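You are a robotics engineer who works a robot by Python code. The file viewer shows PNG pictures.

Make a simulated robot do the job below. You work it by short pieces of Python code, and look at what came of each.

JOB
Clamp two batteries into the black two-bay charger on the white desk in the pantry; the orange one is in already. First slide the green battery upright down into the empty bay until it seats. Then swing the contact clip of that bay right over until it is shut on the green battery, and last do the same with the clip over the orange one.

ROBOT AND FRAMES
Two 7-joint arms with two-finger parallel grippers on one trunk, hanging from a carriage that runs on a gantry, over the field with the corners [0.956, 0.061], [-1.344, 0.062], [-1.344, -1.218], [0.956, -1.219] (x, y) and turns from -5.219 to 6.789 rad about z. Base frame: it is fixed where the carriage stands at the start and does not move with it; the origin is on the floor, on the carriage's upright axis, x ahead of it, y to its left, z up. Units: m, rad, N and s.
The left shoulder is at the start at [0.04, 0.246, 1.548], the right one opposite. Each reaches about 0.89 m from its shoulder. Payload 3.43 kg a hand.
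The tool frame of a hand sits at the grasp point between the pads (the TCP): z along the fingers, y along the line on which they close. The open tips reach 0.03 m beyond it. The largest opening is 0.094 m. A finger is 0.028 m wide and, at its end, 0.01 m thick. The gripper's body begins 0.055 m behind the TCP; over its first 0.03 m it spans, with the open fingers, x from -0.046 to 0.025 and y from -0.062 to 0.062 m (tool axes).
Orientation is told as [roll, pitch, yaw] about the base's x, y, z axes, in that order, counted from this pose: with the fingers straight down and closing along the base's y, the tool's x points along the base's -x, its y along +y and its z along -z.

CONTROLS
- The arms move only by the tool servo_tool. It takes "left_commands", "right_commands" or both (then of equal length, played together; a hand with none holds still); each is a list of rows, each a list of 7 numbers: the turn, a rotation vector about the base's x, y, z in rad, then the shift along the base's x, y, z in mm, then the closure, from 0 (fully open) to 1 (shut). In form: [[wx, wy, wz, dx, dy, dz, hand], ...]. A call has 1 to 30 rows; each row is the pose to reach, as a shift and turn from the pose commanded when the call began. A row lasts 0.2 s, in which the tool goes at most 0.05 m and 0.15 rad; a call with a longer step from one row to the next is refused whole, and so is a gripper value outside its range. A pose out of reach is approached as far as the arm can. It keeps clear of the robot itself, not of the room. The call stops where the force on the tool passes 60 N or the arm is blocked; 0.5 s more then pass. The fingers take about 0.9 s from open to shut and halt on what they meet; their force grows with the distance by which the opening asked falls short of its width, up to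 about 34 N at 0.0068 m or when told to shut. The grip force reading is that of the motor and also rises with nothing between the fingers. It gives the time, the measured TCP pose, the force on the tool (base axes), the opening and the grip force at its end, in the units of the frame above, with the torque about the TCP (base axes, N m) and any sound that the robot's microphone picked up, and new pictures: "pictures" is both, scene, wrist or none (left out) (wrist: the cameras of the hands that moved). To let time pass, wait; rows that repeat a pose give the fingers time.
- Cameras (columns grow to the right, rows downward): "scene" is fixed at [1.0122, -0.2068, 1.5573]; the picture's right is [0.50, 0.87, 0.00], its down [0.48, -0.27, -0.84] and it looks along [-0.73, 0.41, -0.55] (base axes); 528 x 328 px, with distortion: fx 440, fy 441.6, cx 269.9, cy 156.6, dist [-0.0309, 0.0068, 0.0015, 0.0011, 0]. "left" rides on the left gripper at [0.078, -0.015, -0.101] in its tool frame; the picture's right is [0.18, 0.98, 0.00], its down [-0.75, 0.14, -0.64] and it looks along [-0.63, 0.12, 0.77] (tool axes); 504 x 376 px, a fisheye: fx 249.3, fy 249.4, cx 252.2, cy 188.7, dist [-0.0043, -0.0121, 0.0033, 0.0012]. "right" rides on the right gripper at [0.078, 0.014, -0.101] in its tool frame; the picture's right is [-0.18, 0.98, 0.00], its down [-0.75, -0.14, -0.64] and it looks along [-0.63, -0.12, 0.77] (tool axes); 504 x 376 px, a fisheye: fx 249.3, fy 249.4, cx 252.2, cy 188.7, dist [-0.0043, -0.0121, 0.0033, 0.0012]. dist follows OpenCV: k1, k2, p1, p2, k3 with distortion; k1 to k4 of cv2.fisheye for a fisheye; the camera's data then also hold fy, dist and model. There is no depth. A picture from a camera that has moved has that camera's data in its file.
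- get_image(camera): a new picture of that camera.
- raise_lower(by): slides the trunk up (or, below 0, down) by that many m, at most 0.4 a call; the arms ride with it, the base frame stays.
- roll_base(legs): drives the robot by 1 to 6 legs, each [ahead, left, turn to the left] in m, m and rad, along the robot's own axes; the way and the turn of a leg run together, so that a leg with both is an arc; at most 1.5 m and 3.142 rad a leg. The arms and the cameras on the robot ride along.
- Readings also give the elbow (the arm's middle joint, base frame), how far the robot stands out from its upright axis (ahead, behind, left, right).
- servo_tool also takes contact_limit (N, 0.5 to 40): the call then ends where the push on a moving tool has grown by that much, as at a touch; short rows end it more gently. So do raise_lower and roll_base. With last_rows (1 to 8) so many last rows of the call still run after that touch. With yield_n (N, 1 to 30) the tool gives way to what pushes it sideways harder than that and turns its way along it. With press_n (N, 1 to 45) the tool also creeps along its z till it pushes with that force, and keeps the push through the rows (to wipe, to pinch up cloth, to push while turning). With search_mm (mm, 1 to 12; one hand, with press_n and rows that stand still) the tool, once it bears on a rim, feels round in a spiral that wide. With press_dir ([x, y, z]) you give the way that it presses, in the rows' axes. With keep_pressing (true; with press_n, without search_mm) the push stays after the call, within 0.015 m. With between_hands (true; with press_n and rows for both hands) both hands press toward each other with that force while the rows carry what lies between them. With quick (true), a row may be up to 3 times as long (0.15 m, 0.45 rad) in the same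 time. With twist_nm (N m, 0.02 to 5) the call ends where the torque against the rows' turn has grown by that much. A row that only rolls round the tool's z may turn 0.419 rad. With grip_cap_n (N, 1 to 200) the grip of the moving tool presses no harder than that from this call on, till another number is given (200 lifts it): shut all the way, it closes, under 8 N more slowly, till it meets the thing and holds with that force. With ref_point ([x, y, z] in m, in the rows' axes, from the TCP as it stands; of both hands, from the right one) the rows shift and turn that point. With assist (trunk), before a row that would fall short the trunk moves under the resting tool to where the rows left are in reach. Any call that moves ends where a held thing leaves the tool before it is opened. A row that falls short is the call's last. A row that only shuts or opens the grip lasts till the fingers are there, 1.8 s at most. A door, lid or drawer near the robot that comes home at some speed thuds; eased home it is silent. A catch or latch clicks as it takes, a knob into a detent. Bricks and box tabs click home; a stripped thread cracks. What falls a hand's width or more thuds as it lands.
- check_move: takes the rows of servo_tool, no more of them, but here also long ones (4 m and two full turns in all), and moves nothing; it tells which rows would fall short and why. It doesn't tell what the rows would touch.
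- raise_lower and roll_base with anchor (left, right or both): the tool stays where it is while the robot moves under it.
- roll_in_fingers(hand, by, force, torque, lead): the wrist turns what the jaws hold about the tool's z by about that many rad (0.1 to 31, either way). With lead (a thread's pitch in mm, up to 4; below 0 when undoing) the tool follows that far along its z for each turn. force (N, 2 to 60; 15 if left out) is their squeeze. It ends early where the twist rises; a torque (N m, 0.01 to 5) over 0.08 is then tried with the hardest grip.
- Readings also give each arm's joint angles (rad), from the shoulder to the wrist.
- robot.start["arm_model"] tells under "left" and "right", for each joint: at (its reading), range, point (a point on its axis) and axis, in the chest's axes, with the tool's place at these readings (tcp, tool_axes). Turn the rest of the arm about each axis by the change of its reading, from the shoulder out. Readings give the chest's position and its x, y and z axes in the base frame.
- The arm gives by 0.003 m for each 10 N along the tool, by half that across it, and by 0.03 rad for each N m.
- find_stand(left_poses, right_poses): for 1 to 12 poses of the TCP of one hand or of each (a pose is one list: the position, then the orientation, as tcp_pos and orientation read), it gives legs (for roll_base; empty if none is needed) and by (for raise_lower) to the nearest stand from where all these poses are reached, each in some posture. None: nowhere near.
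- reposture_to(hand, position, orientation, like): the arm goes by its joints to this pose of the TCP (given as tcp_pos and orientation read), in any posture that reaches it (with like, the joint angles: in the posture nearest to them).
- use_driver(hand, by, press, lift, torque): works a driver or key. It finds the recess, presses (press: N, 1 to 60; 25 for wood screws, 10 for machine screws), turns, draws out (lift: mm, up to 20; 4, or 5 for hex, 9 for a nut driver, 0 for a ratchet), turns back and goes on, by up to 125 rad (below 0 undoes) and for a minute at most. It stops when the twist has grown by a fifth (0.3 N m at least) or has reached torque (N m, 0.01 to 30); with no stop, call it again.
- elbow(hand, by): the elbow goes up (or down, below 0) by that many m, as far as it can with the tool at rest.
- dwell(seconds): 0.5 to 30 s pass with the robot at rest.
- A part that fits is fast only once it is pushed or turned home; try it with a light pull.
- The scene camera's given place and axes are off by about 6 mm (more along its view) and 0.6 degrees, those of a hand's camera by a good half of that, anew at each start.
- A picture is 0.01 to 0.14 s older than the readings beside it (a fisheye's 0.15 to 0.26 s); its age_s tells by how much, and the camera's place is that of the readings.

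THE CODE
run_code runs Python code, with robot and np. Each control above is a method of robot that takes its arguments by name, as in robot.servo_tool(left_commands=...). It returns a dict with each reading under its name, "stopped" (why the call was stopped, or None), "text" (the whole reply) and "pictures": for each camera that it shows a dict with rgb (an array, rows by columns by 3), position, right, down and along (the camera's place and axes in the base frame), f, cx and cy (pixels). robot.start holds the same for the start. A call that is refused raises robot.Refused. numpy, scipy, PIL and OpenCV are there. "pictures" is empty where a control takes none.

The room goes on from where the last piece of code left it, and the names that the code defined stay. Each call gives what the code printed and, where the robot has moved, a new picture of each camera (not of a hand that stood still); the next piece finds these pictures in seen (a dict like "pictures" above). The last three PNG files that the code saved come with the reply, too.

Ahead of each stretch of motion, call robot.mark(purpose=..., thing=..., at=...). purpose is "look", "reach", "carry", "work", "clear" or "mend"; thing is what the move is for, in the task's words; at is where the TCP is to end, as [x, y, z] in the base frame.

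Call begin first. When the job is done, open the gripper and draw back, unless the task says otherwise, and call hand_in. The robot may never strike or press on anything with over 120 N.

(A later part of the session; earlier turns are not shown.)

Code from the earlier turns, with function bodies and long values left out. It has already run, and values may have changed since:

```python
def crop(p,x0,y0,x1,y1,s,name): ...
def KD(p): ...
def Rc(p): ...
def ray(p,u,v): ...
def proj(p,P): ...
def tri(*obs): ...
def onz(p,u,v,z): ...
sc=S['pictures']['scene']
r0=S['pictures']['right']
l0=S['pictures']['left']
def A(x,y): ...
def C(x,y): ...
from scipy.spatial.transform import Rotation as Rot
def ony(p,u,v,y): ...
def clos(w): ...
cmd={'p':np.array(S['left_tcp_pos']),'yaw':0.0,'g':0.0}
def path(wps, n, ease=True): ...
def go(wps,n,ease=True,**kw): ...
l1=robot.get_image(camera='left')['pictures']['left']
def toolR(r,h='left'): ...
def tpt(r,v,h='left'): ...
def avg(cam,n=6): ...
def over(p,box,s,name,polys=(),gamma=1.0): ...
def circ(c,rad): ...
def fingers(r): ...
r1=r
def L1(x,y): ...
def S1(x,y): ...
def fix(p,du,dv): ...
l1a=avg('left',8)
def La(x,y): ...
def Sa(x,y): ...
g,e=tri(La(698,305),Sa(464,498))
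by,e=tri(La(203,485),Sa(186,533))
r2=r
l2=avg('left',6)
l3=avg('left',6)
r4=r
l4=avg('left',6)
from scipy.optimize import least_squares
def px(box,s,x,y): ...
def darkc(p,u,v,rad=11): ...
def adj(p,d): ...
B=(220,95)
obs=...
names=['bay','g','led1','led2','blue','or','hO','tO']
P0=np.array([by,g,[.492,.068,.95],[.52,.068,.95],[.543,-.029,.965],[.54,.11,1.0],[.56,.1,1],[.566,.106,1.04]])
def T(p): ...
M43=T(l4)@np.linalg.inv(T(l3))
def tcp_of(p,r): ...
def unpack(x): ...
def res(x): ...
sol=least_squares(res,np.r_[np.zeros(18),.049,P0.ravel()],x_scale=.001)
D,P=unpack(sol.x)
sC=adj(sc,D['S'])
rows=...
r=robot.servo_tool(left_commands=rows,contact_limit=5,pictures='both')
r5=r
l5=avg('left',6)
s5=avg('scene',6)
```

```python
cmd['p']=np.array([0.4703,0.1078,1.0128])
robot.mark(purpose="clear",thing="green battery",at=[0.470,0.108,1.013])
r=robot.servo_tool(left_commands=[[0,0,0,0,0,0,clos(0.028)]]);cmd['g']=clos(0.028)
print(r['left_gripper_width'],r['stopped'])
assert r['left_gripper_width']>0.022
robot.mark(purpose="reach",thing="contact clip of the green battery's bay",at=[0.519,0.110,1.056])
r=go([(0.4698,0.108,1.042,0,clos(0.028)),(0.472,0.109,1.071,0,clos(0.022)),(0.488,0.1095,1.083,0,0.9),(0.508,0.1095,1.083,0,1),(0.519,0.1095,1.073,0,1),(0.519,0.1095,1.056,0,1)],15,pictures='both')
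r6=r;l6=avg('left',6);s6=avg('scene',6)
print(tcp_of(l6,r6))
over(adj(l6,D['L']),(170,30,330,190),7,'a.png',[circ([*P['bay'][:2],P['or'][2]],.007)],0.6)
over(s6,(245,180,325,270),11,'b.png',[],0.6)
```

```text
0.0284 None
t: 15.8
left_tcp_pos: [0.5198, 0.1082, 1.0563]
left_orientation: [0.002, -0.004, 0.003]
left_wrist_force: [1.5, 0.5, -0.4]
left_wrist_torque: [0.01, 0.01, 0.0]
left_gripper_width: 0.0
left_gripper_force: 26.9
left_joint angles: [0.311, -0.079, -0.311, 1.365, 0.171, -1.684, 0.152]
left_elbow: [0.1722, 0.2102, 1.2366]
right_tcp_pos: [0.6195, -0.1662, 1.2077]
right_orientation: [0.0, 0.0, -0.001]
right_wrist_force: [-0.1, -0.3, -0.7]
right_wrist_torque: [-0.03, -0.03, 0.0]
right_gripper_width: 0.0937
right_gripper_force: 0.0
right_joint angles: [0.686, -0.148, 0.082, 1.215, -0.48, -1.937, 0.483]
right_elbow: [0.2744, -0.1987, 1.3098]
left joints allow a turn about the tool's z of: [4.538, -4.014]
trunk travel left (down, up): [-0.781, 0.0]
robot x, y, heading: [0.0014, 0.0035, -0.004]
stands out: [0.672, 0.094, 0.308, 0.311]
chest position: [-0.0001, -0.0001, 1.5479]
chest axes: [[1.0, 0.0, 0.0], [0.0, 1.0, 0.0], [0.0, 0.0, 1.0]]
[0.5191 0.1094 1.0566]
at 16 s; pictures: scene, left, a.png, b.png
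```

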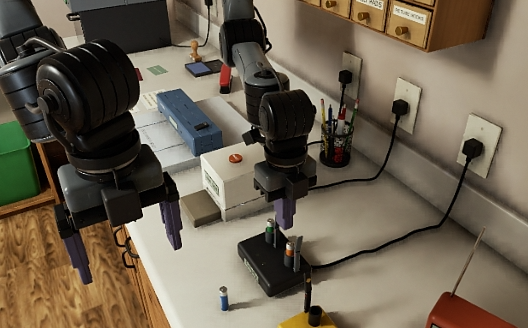

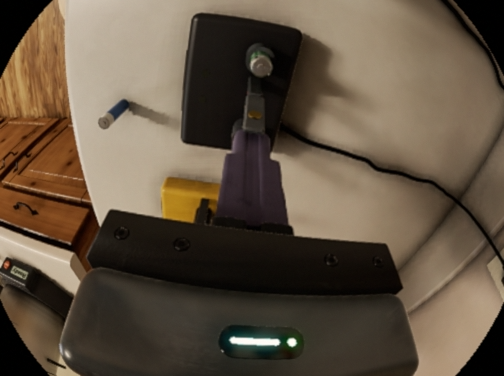

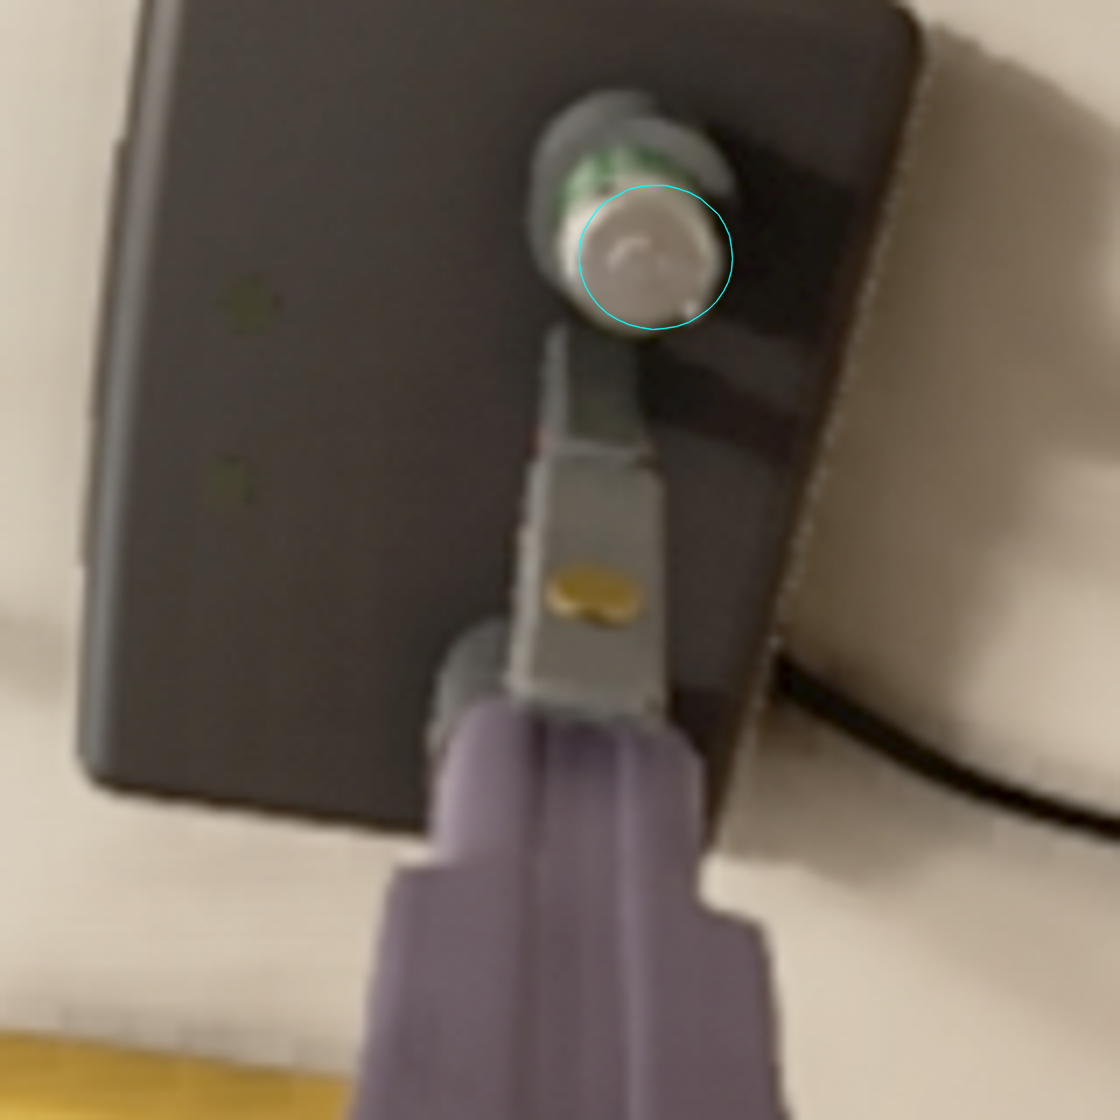

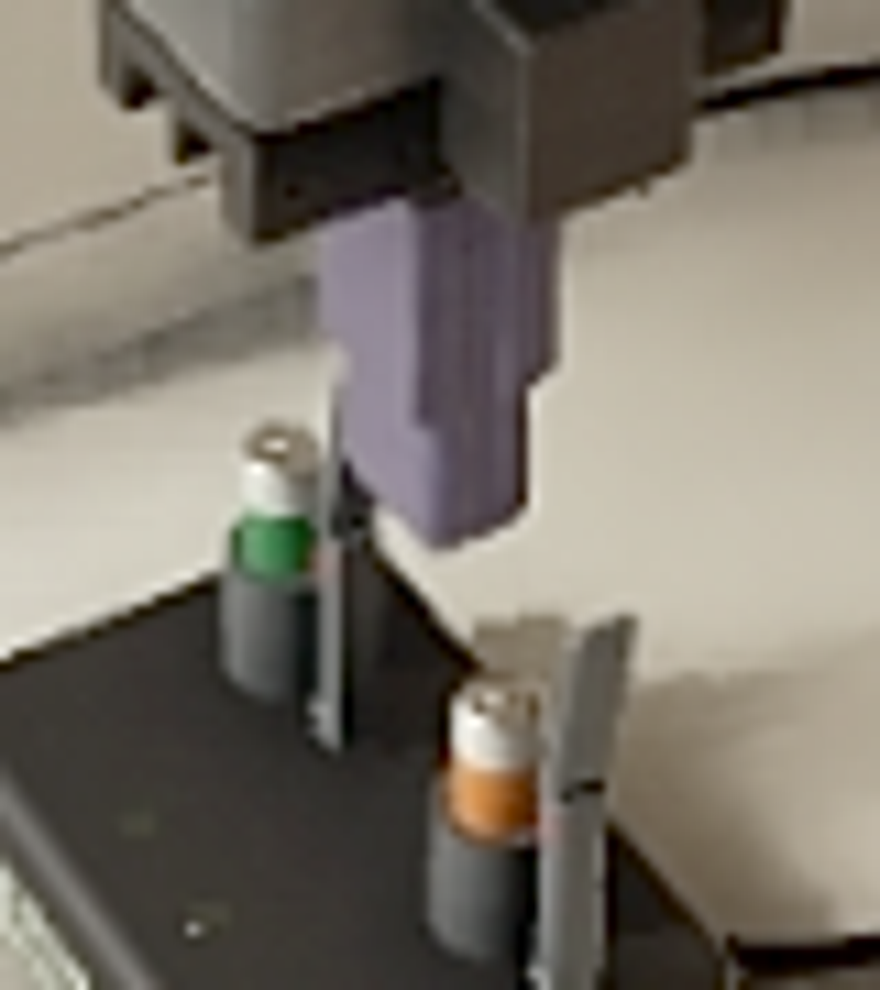

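```python
l6C=adj(l6,D['L'])
def L6(x,y): return (l6C,*px((170,30),7,x,y))
def S6(x,y): return (sC,*px((245,180),11,x,y))
print('gtop',tri(L6(642,260),S6(281,447)))
print('hinge',tri(L6(595,452),S6(352,530)))
print('tip',tri(L6(585,706),(sC,*px((250,200),11,315,147))))
o,d=ray(*L6(594,594));print('nub',o+d*(0.4915-o[0])/d[0])
print('O gap',ony(*S6(583,788),0.110),'G gap',ony(*S6(354,530),0.110))
```

```text
gtop (array([0.4701, 0.1094, 0.9994]), [0.0001, 0.0001])
hinge (array([0.491 , 0.11  , 0.9964]), [0.0012, 0.0012])
tip (array([0.4979, 0.1097, 1.0379]), [0.0004, 0.0004])
nub [0.4915 0.1089 1.0301]
O gap [0.5647 0.11   1.0011] G gap [0.4939 0.11   0.9991]
at 16 s; pictures: none, as the robot has not moved
```

```python
robot.mark(purpose="work",thing="contact clip of the green battery's bay",at=[0.464,0.1095,1.034])
r=go([(0.503,0.1095,1.057,0,1),(0.488,0.1095,1.055,0,1),(0.480,0.1095,1.052,0,1)],8,ease=False,contact_limit=6,pictures='both')
r7=r;l7=avg('left',6);s7=avg('scene',6)
print(tcp_of(l7,r7))
over(l7,(170,50,330,210),7,'a.png',[],0.6)
over(s7,(230,190,320,300),9,'b.png',[],0.6)
```

```text
t: 17.8
left_tcp_pos: [0.4792, 0.1093, 1.0507]
left_orientation: [0.002, -0.004, 0.003]
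left_wrist_force: [0.3, -0.5, 0.2]
left_wrist_torque: [0.0, 0.01, -0.01]
left_gripper_width: 0.0
left_gripper_force: 26.7
left_joint angles: [0.199, -0.044, -0.353, 1.508, 0.185, -1.71, 0.173]
left_elbow: [0.1324, 0.2242, 1.2216]
right_tcp_pos: [0.6193, -0.1661, 1.2076]
right_orientation: [0.0, 0.0, -0.001]
right_wrist_force: [-0.4, 0.5, -0.3]
right_wrist_torque: [-0.02, 0.03, -0.02]
right_gripper_width: 0.0937
right_gripper_force: 0.1
right_joint angles: [0.688, -0.148, 0.082, 1.215, -0.48, -1.937, 0.483]
right_elbow: [0.2744, -0.1987, 1.3098]
left joints allow a turn about the tool's z of: [4.363, -3.84]
trunk travel left (down, up): [-0.781, 0.0]
robot x, y, heading: [0.0014, 0.0035, -0.004]
stands out: [0.672, 0.094, 0.306, 0.311]
chest position: [-0.0002, -0.0001, 1.5479]
chest axes: [[1.0, 0.0, -0.0002], [0.0, 1.0, 0.0001], [0.0002, -0.0001, 1.0]]
[0.4795 0.1094 1.0519]
at 18 s; pictures: scene, left, a.png, b.png
```

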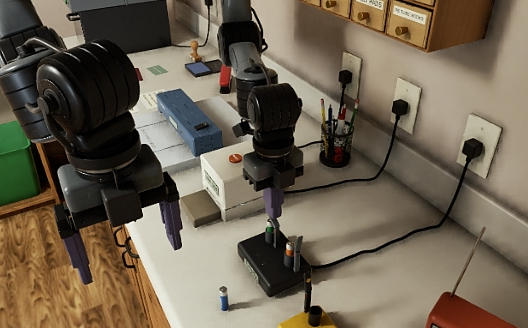

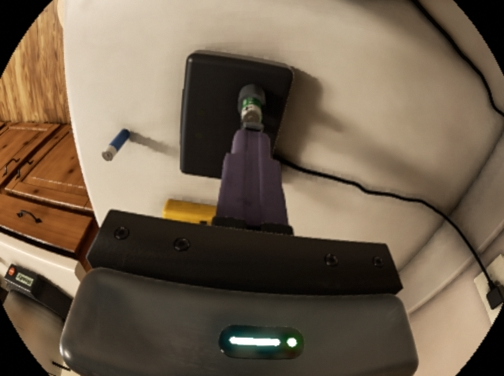

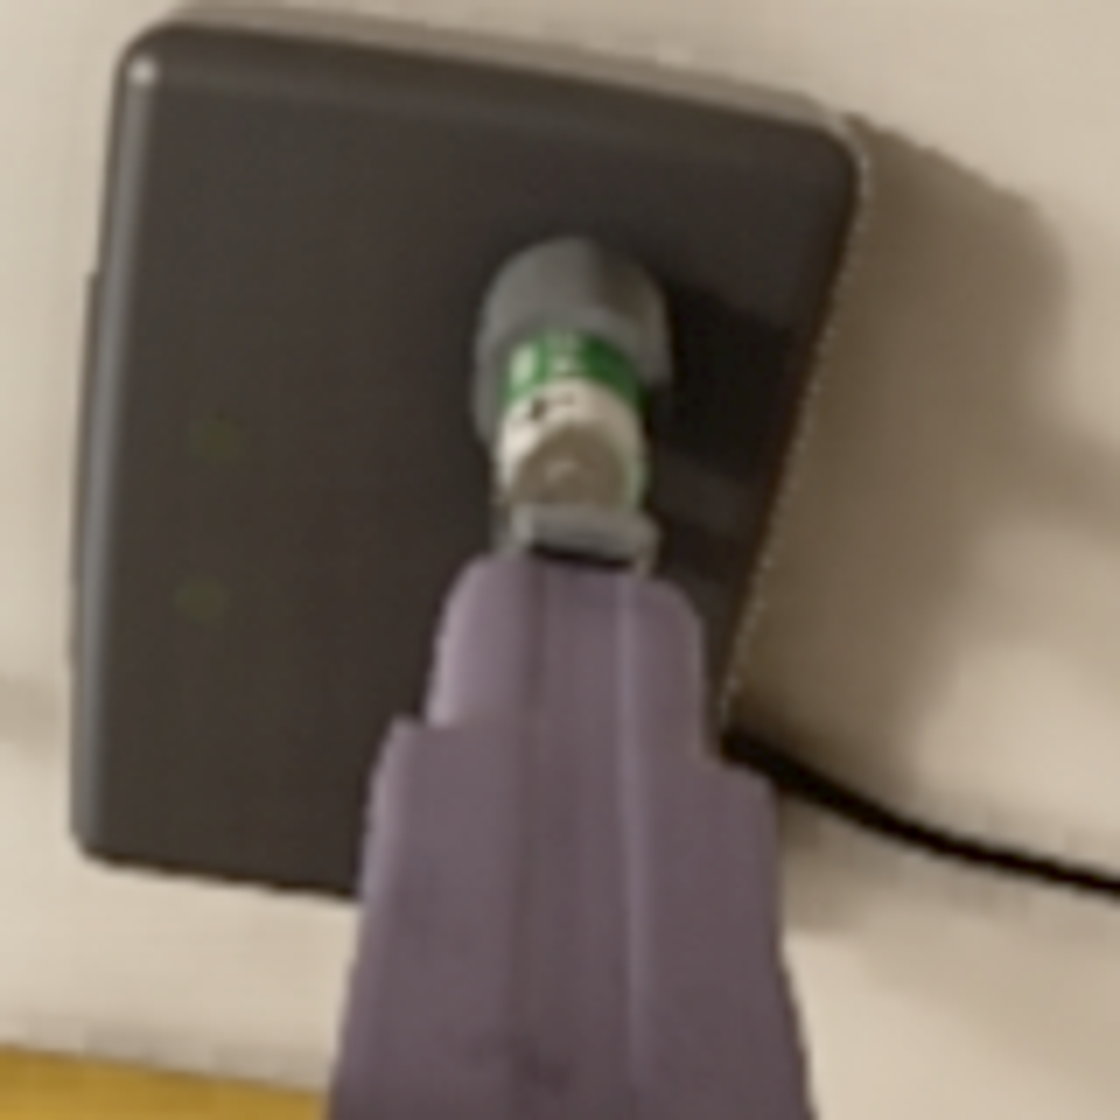

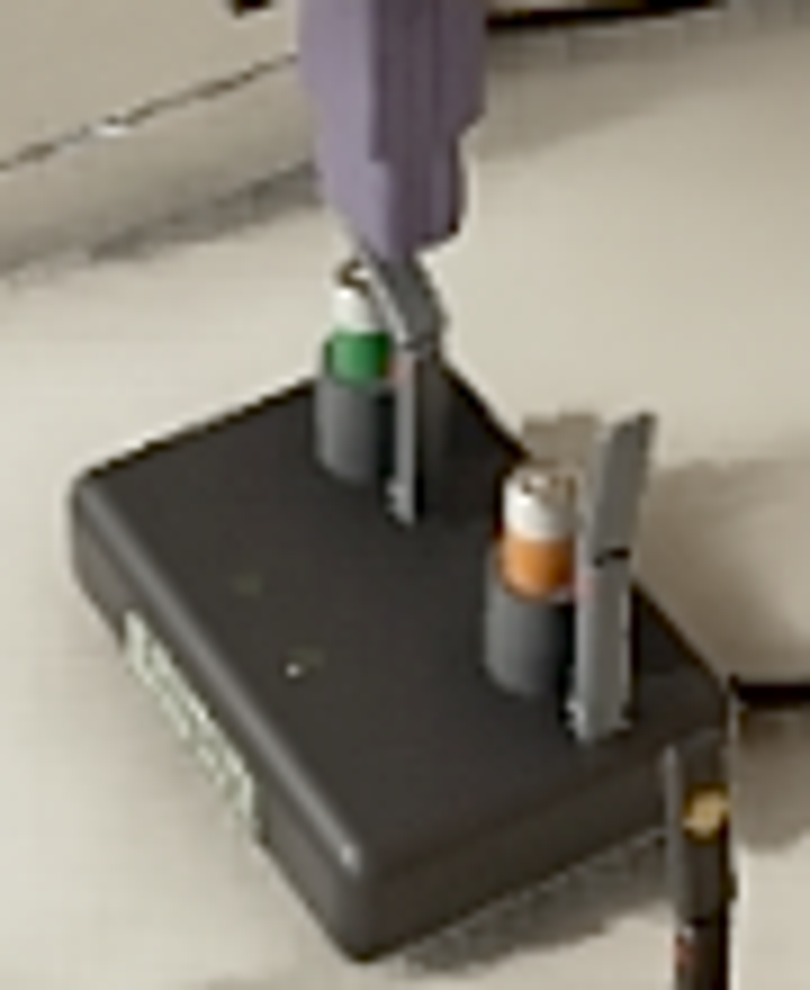

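```python
def rows_to(pts):
    return [[0,0,0,*[float(v) for v in (np.array(q)-cmd['p'])*1000],1.0] for q in pts]
y=0.1095
pts=[(0.476,y,1.049),(0.4725,y,1.0455),(0.4695,y,1.042),(0.4675,y,1.039),(0.4665,y,1.0368),(0.466,y,1.035),(0.466,y,1.0335),(0.466,y,1.032),(0.466,y,1.0305),(0.466,y,1.029),(0.466,y,1.0275)]
r=robot.servo_tool(left_commands=rows_to(pts),contact_limit=7,pictures='both');print(r['text'])
r8=r;l8=avg('left',6);s8=avg('scene',6)
print(tcp_of(l8,r8))
over(l8,(170,50,330,210),7,'a.png',[],0.6)
over(s8,(230,190,320,300),9,'b.png',[],0.6)
```

```text
t: 20.2
left_tcp_pos: [0.4651, 0.1097, 1.0346]
left_orientation: [0.004, -0.002, 0.003]
left_wrist_force: [0.2, 1.6, 0.8]
left_wrist_torque: [0.03, 0.01, -0.04]
left_gripper_width: 0.0
left_gripper_force: 26.2
left_joint angles: [0.157, -0.035, -0.361, 1.517, 0.188, -1.677, 0.178]
left_elbow: [0.1229, 0.2243, 1.2202]
right_tcp_pos: [0.6196, -0.1661, 1.2077]
right_orientation: [0.0, 0.0, -0.001]
right_wrist_force: [-0.4, 0.5, 0.3]
right_wrist_torque: [0.01, 0.0, 0.02]
right_gripper_width: 0.0937
right_gripper_force: 0.0
right_joint angles: [0.686, -0.148, 0.082, 1.216, -0.48, -1.937, 0.483]
right_elbow: [0.2744, -0.1987, 1.3098]
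left joints allow a turn about the tool's z of: [4.363, -3.84]
trunk travel left (down, up): [-0.781, 0.0]
robot x, y, heading: [0.0014, 0.0035, -0.004]
stands out: [0.672, 0.094, 0.307, 0.311]
chest position: [0.0, 0.0, 1.5478]
chest axes: [[1.0, 0.0, 0.0001], [0.0, 1.0, 0.0002], [-0.0001, -0.0002, 1.0]]
heard: click
stopped in row 9 (left hand): the force on the tool changed by as much as was asked; the commanded pose now lies on the row's line, as far along as the tool got
[0.4652 0.1104 1.0348]
at 20 s; pictures: scene, left, a.png, b.png
```

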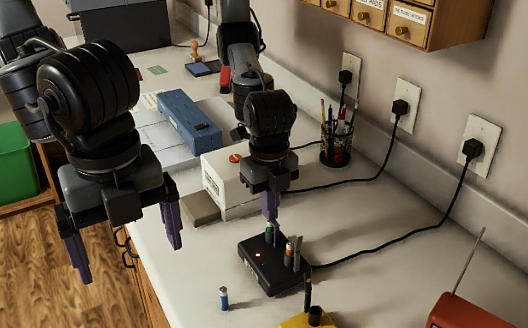

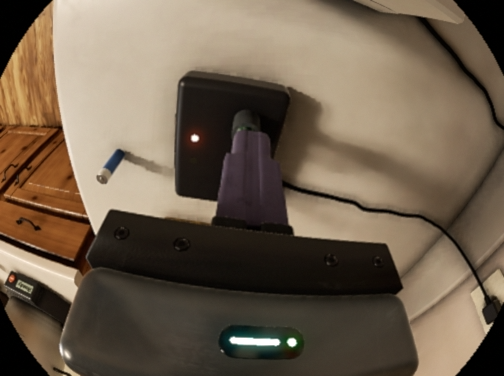

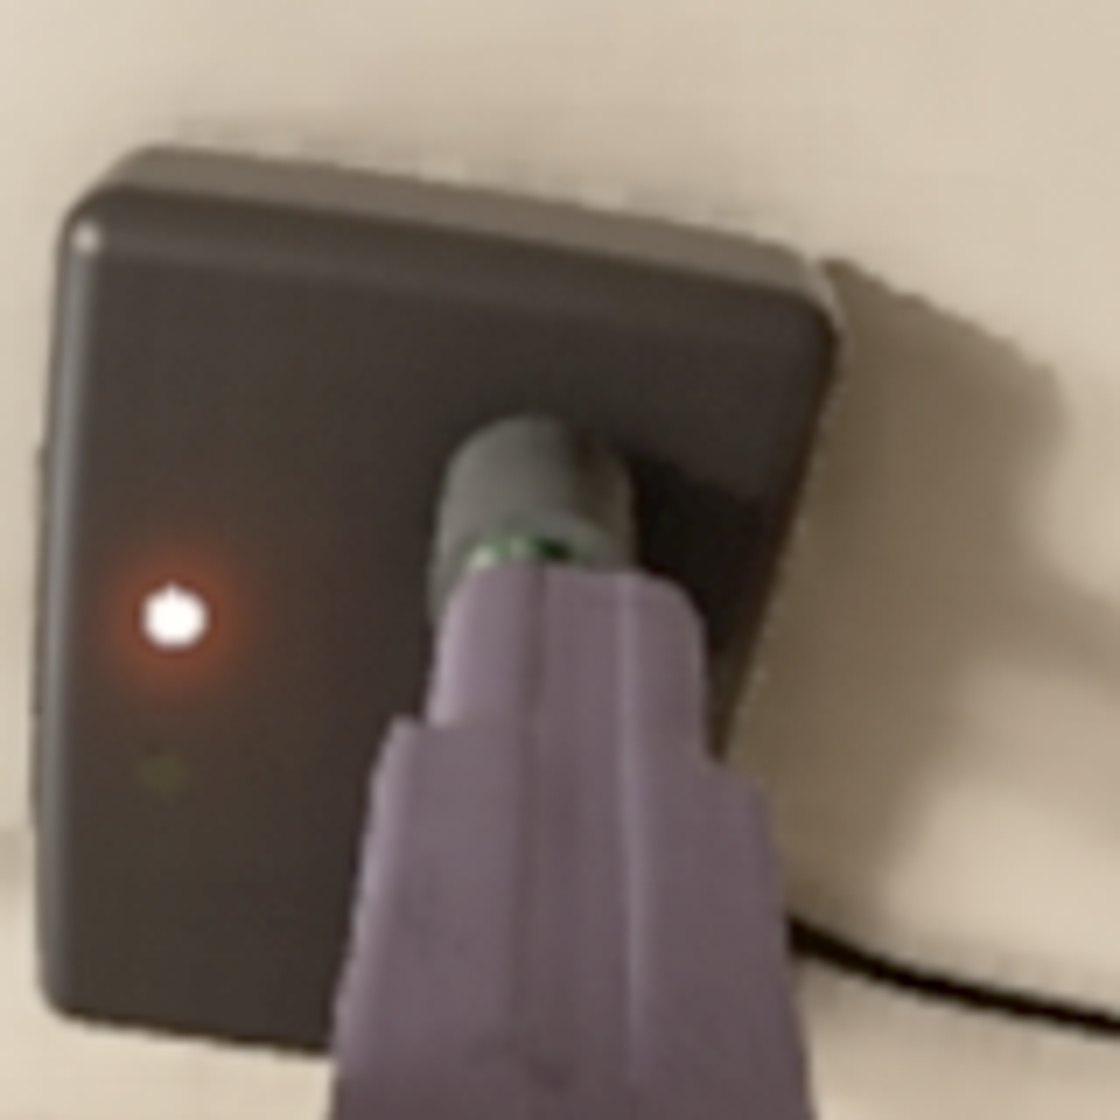

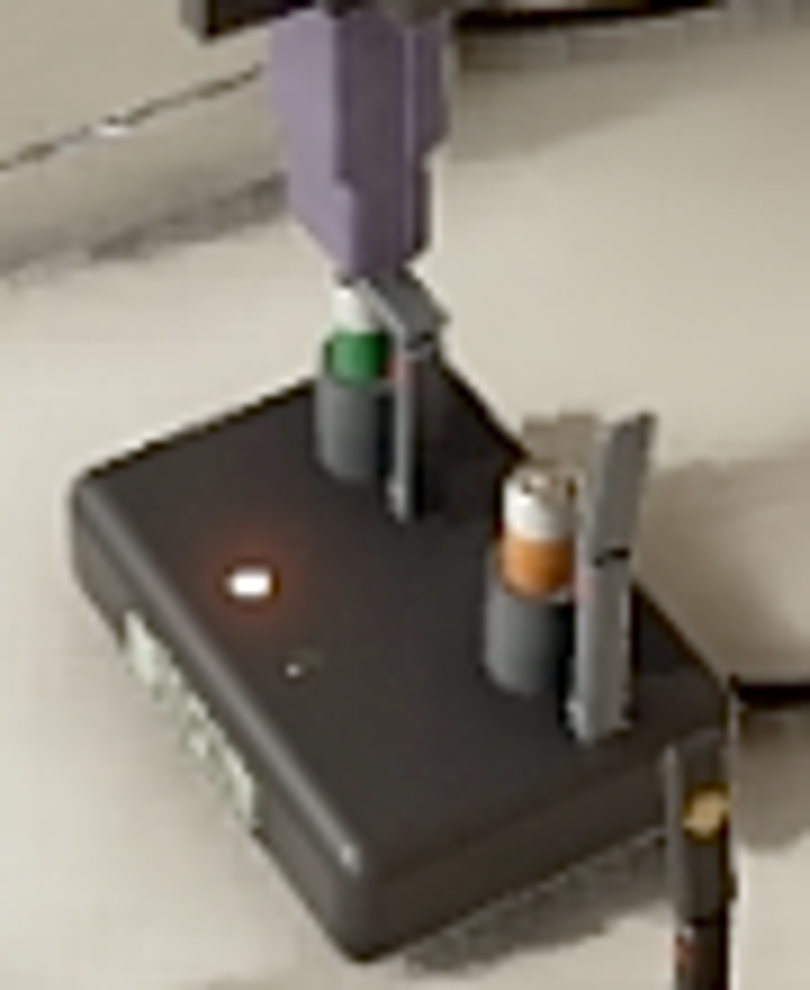

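```python
cmd['p']=np.array([0.466,0.1095,1.0342])
robot.mark(purpose="reach",thing="contact clip over the orange battery",at=[0.590,0.1095,1.056])
r=go([(0.470,y,1.052,0,1),(0.495,y,1.074,0,1),(0.54,y,1.084,0,1),(0.578,y,1.083,0,1),(0.590,y,1.073,0,1),(0.590,y,1.056,0,1)],14,pictures='both')
r9=r;l9=avg('left',6);s9=avg('scene',6)
print(tcp_of(l9,r9))
over(l9,(170,0,330,160),7,'a.png',[],0.6)
over(s9,(235,190,335,300),9,'b.png',[],0.6)
```

```text
t: 23.2
left_tcp_pos: [0.5903, 0.1074, 1.0551]
left_orientation: [0.002, -0.002, 0.003]
left_wrist_force: [-0.3, -0.2, 0.4]
left_wrist_torque: [0.02, -0.01, 0.0]
left_gripper_width: 0.0
left_gripper_force: 26.1
left_joint angles: [0.543, -0.138, -0.229, 1.011, 0.14, -1.569, 0.129]
left_elbow: [0.2404, 0.1922, 1.2797]
right_tcp_pos: [0.6194, -0.1662, 1.2077]
right_orientation: [0.0, 0.0, -0.001]
right_wrist_force: [0.4, 0.1, 0.0]
right_wrist_torque: [0.0, 0.0, -0.01]
right_gripper_width: 0.0937
right_gripper_force: 0.1
right_joint angles: [0.686, -0.148, 0.082, 1.215, -0.48, -1.937, 0.483]
right_elbow: [0.2744, -0.1987, 1.3098]
left joints allow a turn about the tool's z of: [5.76, -2.443]
trunk travel left (down, up): [-0.781, 0.0]
robot x, y, heading: [0.0014, 0.0035, -0.004]
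stands out: [0.672, 0.094, 0.311, 0.311]
chest position: [-0.0001, -0.0001, 1.5479]
chest axes: [[1.0, 0.0, 0.0], [0.0, 1.0, 0.0], [0.0, 0.0, 1.0]]
[0.5911 0.1088 1.0556]
at 23 s; pictures: scene, left, a.png, b.png
```

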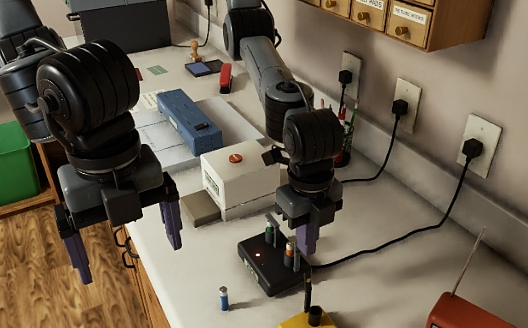

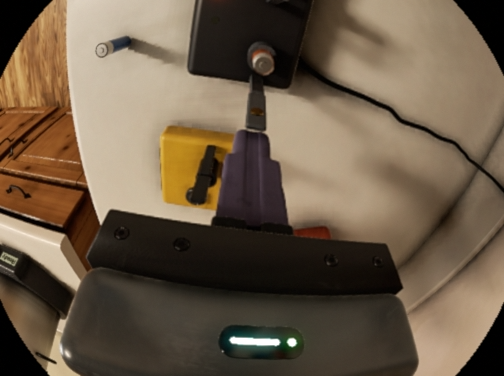

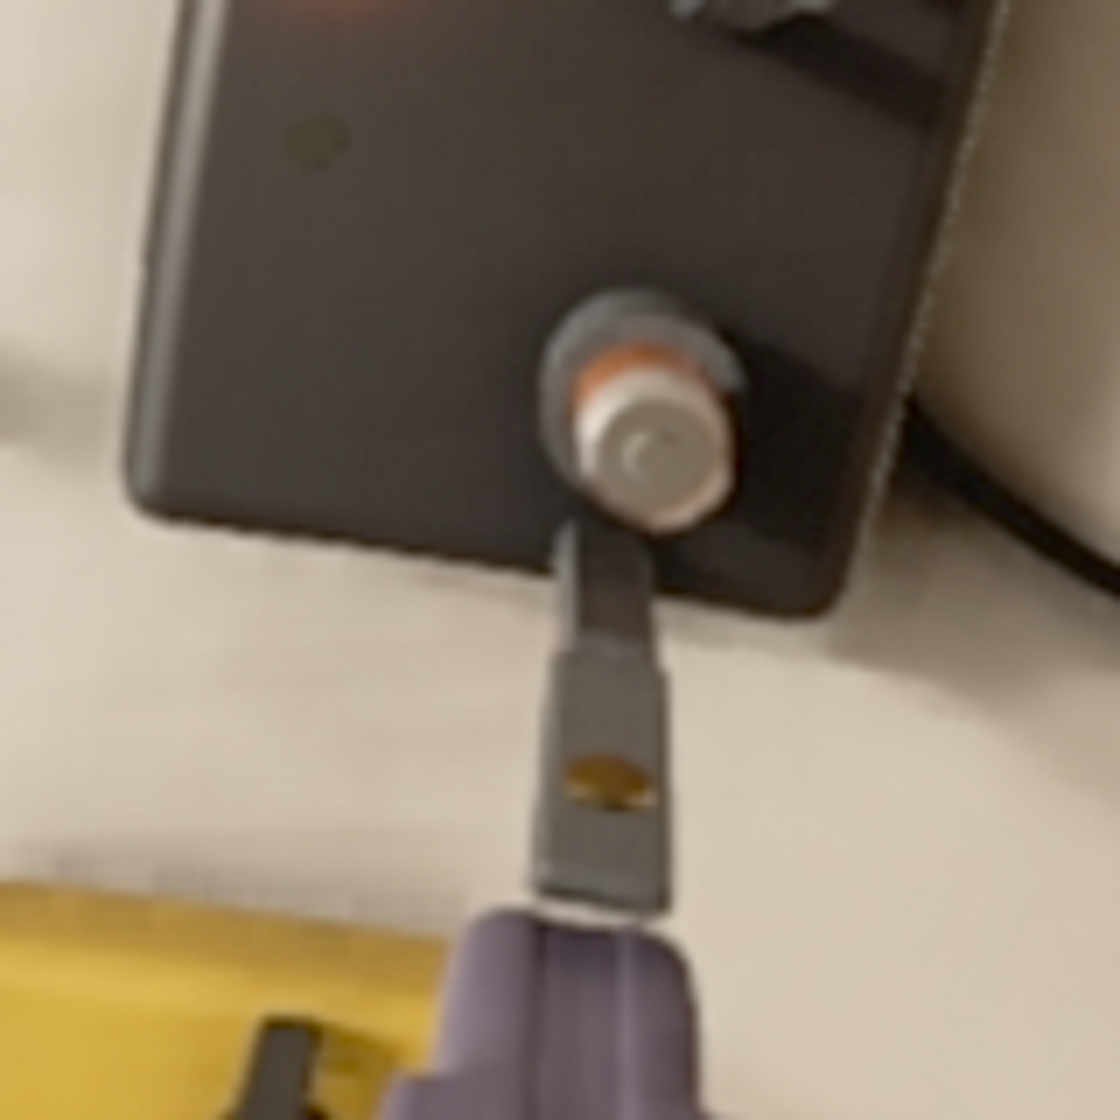

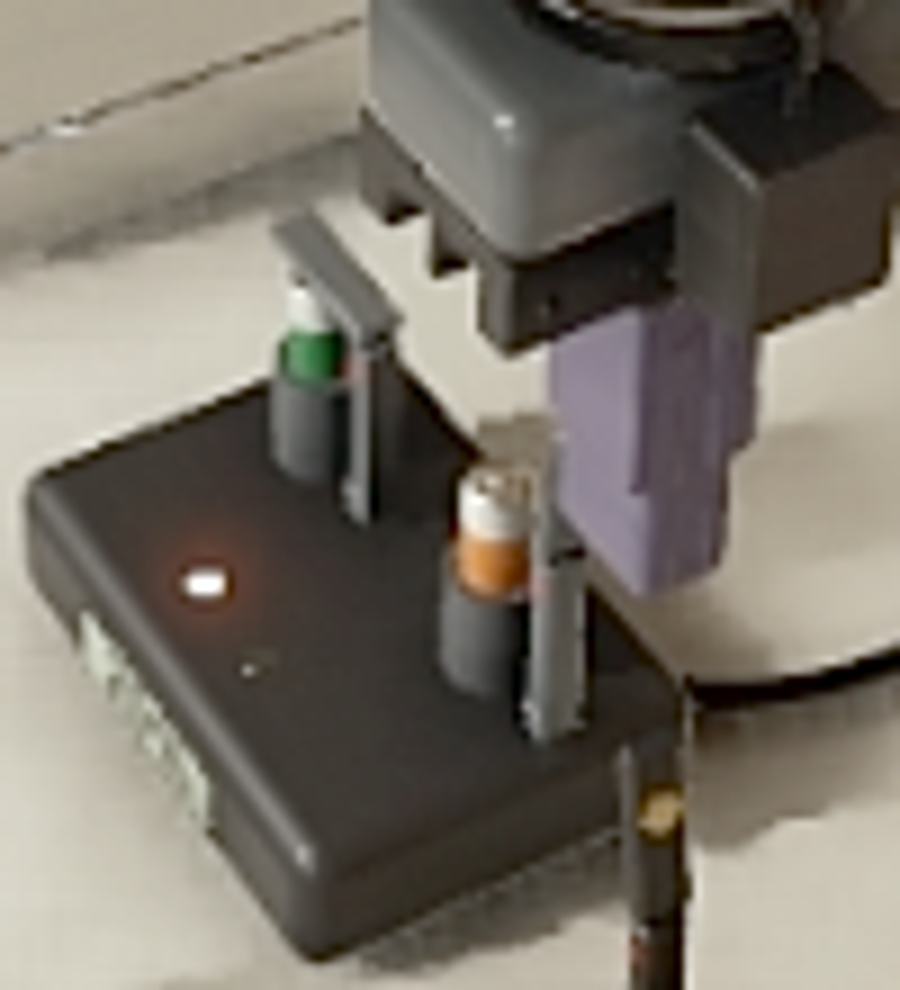

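```python
robot.mark(purpose="work",thing="contact clip over the orange battery",at=[0.536,0.110,1.034])
y=0.1103
pts=[(0.586,0.1099,1.0564),(0.581,y,1.0568),(0.576,y,1.057),(0.571,y,1.057),(0.566,y,1.0566),(0.561,y,1.0558),(0.5565,y,1.0546),(0.552,y,1.0528),(0.548,y,1.0505),(0.5445,y,1.0475),(0.5415,y,1.0443),(0.539,y,1.0413),(0.5373,y,1.0387),(0.5364,y,1.0366),(0.536,y,1.035),(0.536,y,1.0335),(0.536,y,1.032),(0.536,y,1.0305),(0.536,y,1.029),(0.536,y,1.0275)]
r=robot.servo_tool(left_commands=rows_to(pts),contact_limit=7,pictures='both');print(r['text'])
r10=r;l10=avg('left',6);s10=avg('scene',6)
print(tcp_of(l10,r10))
over(s10,(235,190,335,300),9,'b.png',[],0.6)
```

```text
t: 27.5
left_tcp_pos: [0.5363, 0.1083, 1.0365]
left_orientation: [0.002, -0.002, 0.003]
left_wrist_force: [0.3, 0.0, 1.5]
left_wrist_torque: [-0.01, 0.02, 0.02]
left_gripper_width: 0.0
left_gripper_force: 26.6
left_joint angles: [0.363, -0.101, -0.281, 1.229, 0.159, -1.606, 0.141]
left_elbow: [0.1859, 0.2062, 1.246]
right_tcp_pos: [0.6195, -0.1662, 1.2076]
right_orientation: [0.0, 0.0, -0.001]
right_wrist_force: [0.6, -0.4, 0.3]
right_wrist_torque: [-0.01, -0.01, -0.02]
right_gripper_width: 0.0937
right_gripper_force: 0.2
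right_joint angles: [0.686, -0.148, 0.082, 1.216, -0.48, -1.937, 0.483]
right_elbow: [0.2744, -0.1987, 1.3098]
left joints allow a turn about the tool's z of: [5.76, -2.094]
trunk travel left (down, up): [-0.781, 0.0]
robot x, y, heading: [0.0014, 0.0035, -0.004]
stands out: [0.672, 0.094, 0.309, 0.311]
chest position: [-0.0001, -0.0001, 1.5478]
chest axes: [[1.0, 0.0, 0.0001], [0.0, 1.0, 0.0], [-0.0001, 0.0, 1.0]]
heard: click
stopped in row 19 (left hand): the force on the tool changed by as much as was asked; the commanded pose now lies on the row's line, as far along as the tool got
[0.5377 0.1104 1.0345]
at 27 s; pictures: scene, left, b.png
```

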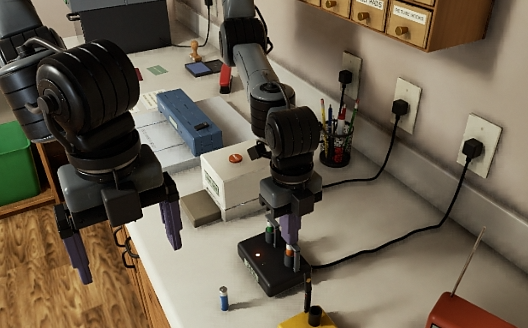

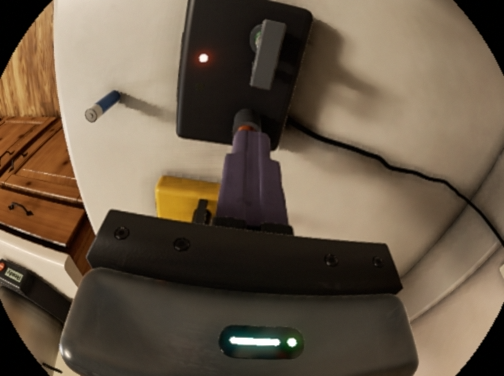

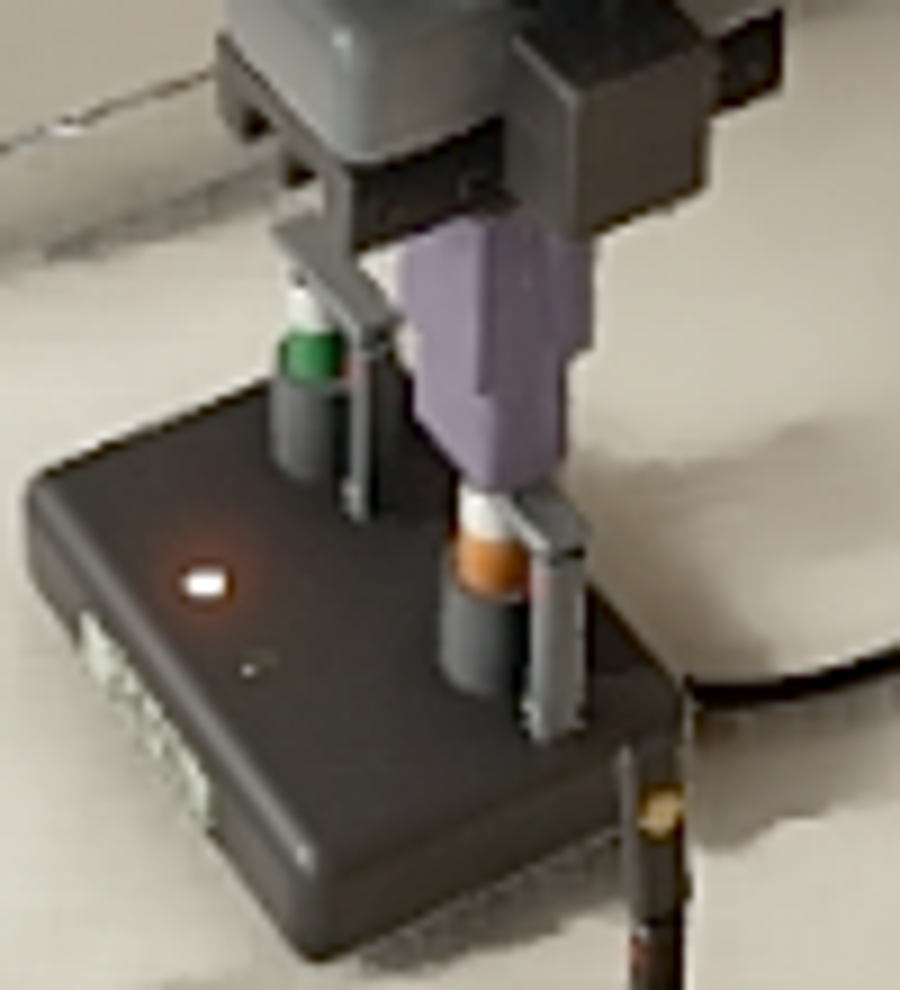

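```python
r=robot.dwell(seconds=1.0);print(r['left_mean force'] if 'left_mean force' in r else r['text'])
l11=avg('left',6)
for p in (l4,l5,l6,l7):
    q=adj(p,D['L'])
    for n in('led1','led2'):
        u,v=proj(q,P[n])[0].round().astype(int);print(n,p['rgb'][v-1:v+2,u-1:u+2].reshape(-1,3).mean(0).round(1),end='  ')
    print()
over(l11,(170,0,330,160),7,'a.png',[],0.6)
```

```text
[-0.41, -0.27, 1.51]
led1 [29.9 26.4 15.9]  led2 [30.9 27.9 16.7]  
led1 [27.2 24.1 14.8]  led2 [29.6 26.4 17.1]  
led1 [28.  24.9 15.6]  led2 [29.1 26.  16.1]  
led1 [27.2 23.7 15.9]  led2 [28.  24.3 16.7]
at 28 s; pictures: scene, a.png
```

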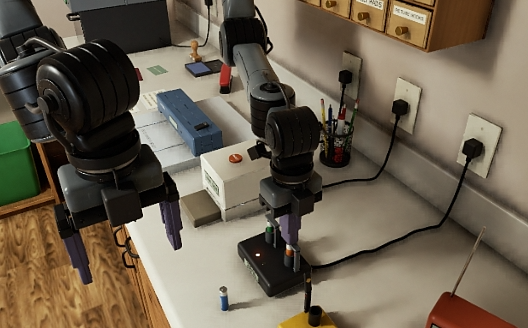

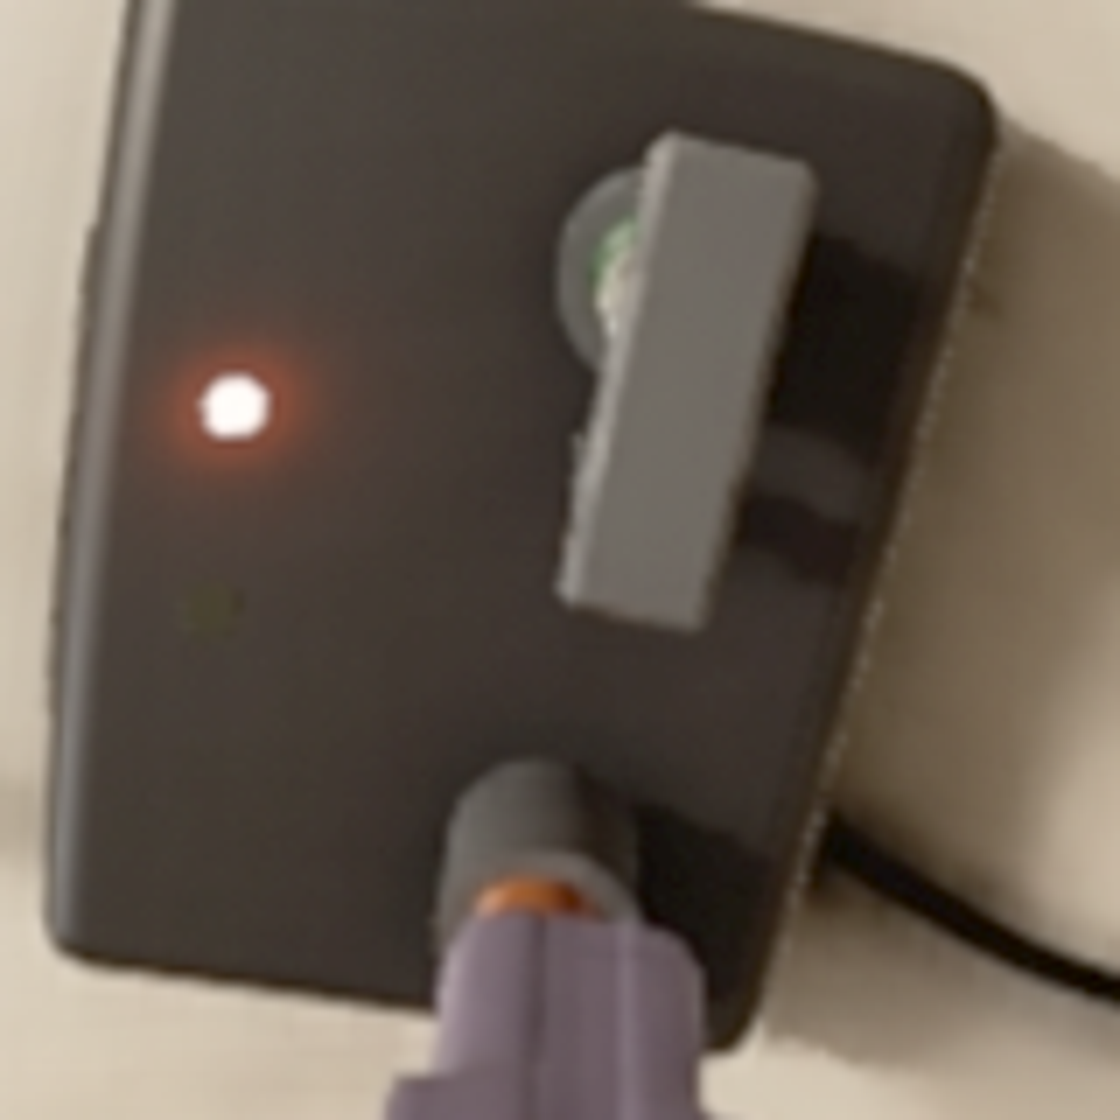

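```python
cmd['p']=np.array([0.536,0.1103,1.0342])
robot.mark(purpose="clear",thing="contact clip over the orange battery",at=[0.535,0.185,1.125])
r=go([(0.536,0.112,1.056,0,1),(0.536,0.135,1.095,0,0.5),(0.535,0.185,1.125,0,0)],10,pictures='both')
r12=r;l12=avg('left',6);s12=avg('scene',8);rr12=avg('right',6)
over(l12,(110,20,270,160),7,'a.png',[],0.6)
over(s12,(230,195,330,305),9,'b.png',[],0.6)
over(rr12,(370,0,480,60),10,'c.png',[],0.6)
```

```text
t: 32.0
left_tcp_pos: [0.5347, 0.1852, 1.1262]
left_orientation: [-0.005, 0.001, 0.002]
left_wrist_force: [0.5, 0.4, -0.7]
left_wrist_torque: [0.0, 0.0, -0.02]
left_gripper_width: 0.0921
left_gripper_force: 0.0
left_joint angles: [0.351, -0.11, 0.028, 1.51, -0.367, -1.88, 0.363]
left_elbow: [0.1853, 0.2099, 1.2405]
right_tcp_pos: [0.6195, -0.1661, 1.2077]
right_orientation: [0.0, 0.0, -0.001]
right_wrist_force: [0.4, -0.3, -0.5]
right_wrist_torque: [0.01, 0.04, -0.01]
right_gripper_width: 0.0937
right_gripper_force: 0.1
right_joint angles: [0.686, -0.148, 0.082, 1.215, -0.48, -1.937, 0.483]
right_elbow: [0.2744, -0.1987, 1.3098]
left joints allow a turn about the tool's z of: [0.0, -3.665]
trunk travel left (down, up): [-0.781, 0.0]
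robot x, y, heading: [0.0014, 0.0035, -0.004]
stands out: [0.672, 0.094, 0.309, 0.311]
chest position: [-0.0001, 0.0, 1.5479]
chest axes: [[1.0, 0.0, 0.0], [0.0, 1.0, 0.0001], [0.0, -0.0001, 1.0]]
at 32 s; pictures: scene, left, a.png, b.png, c.png
```

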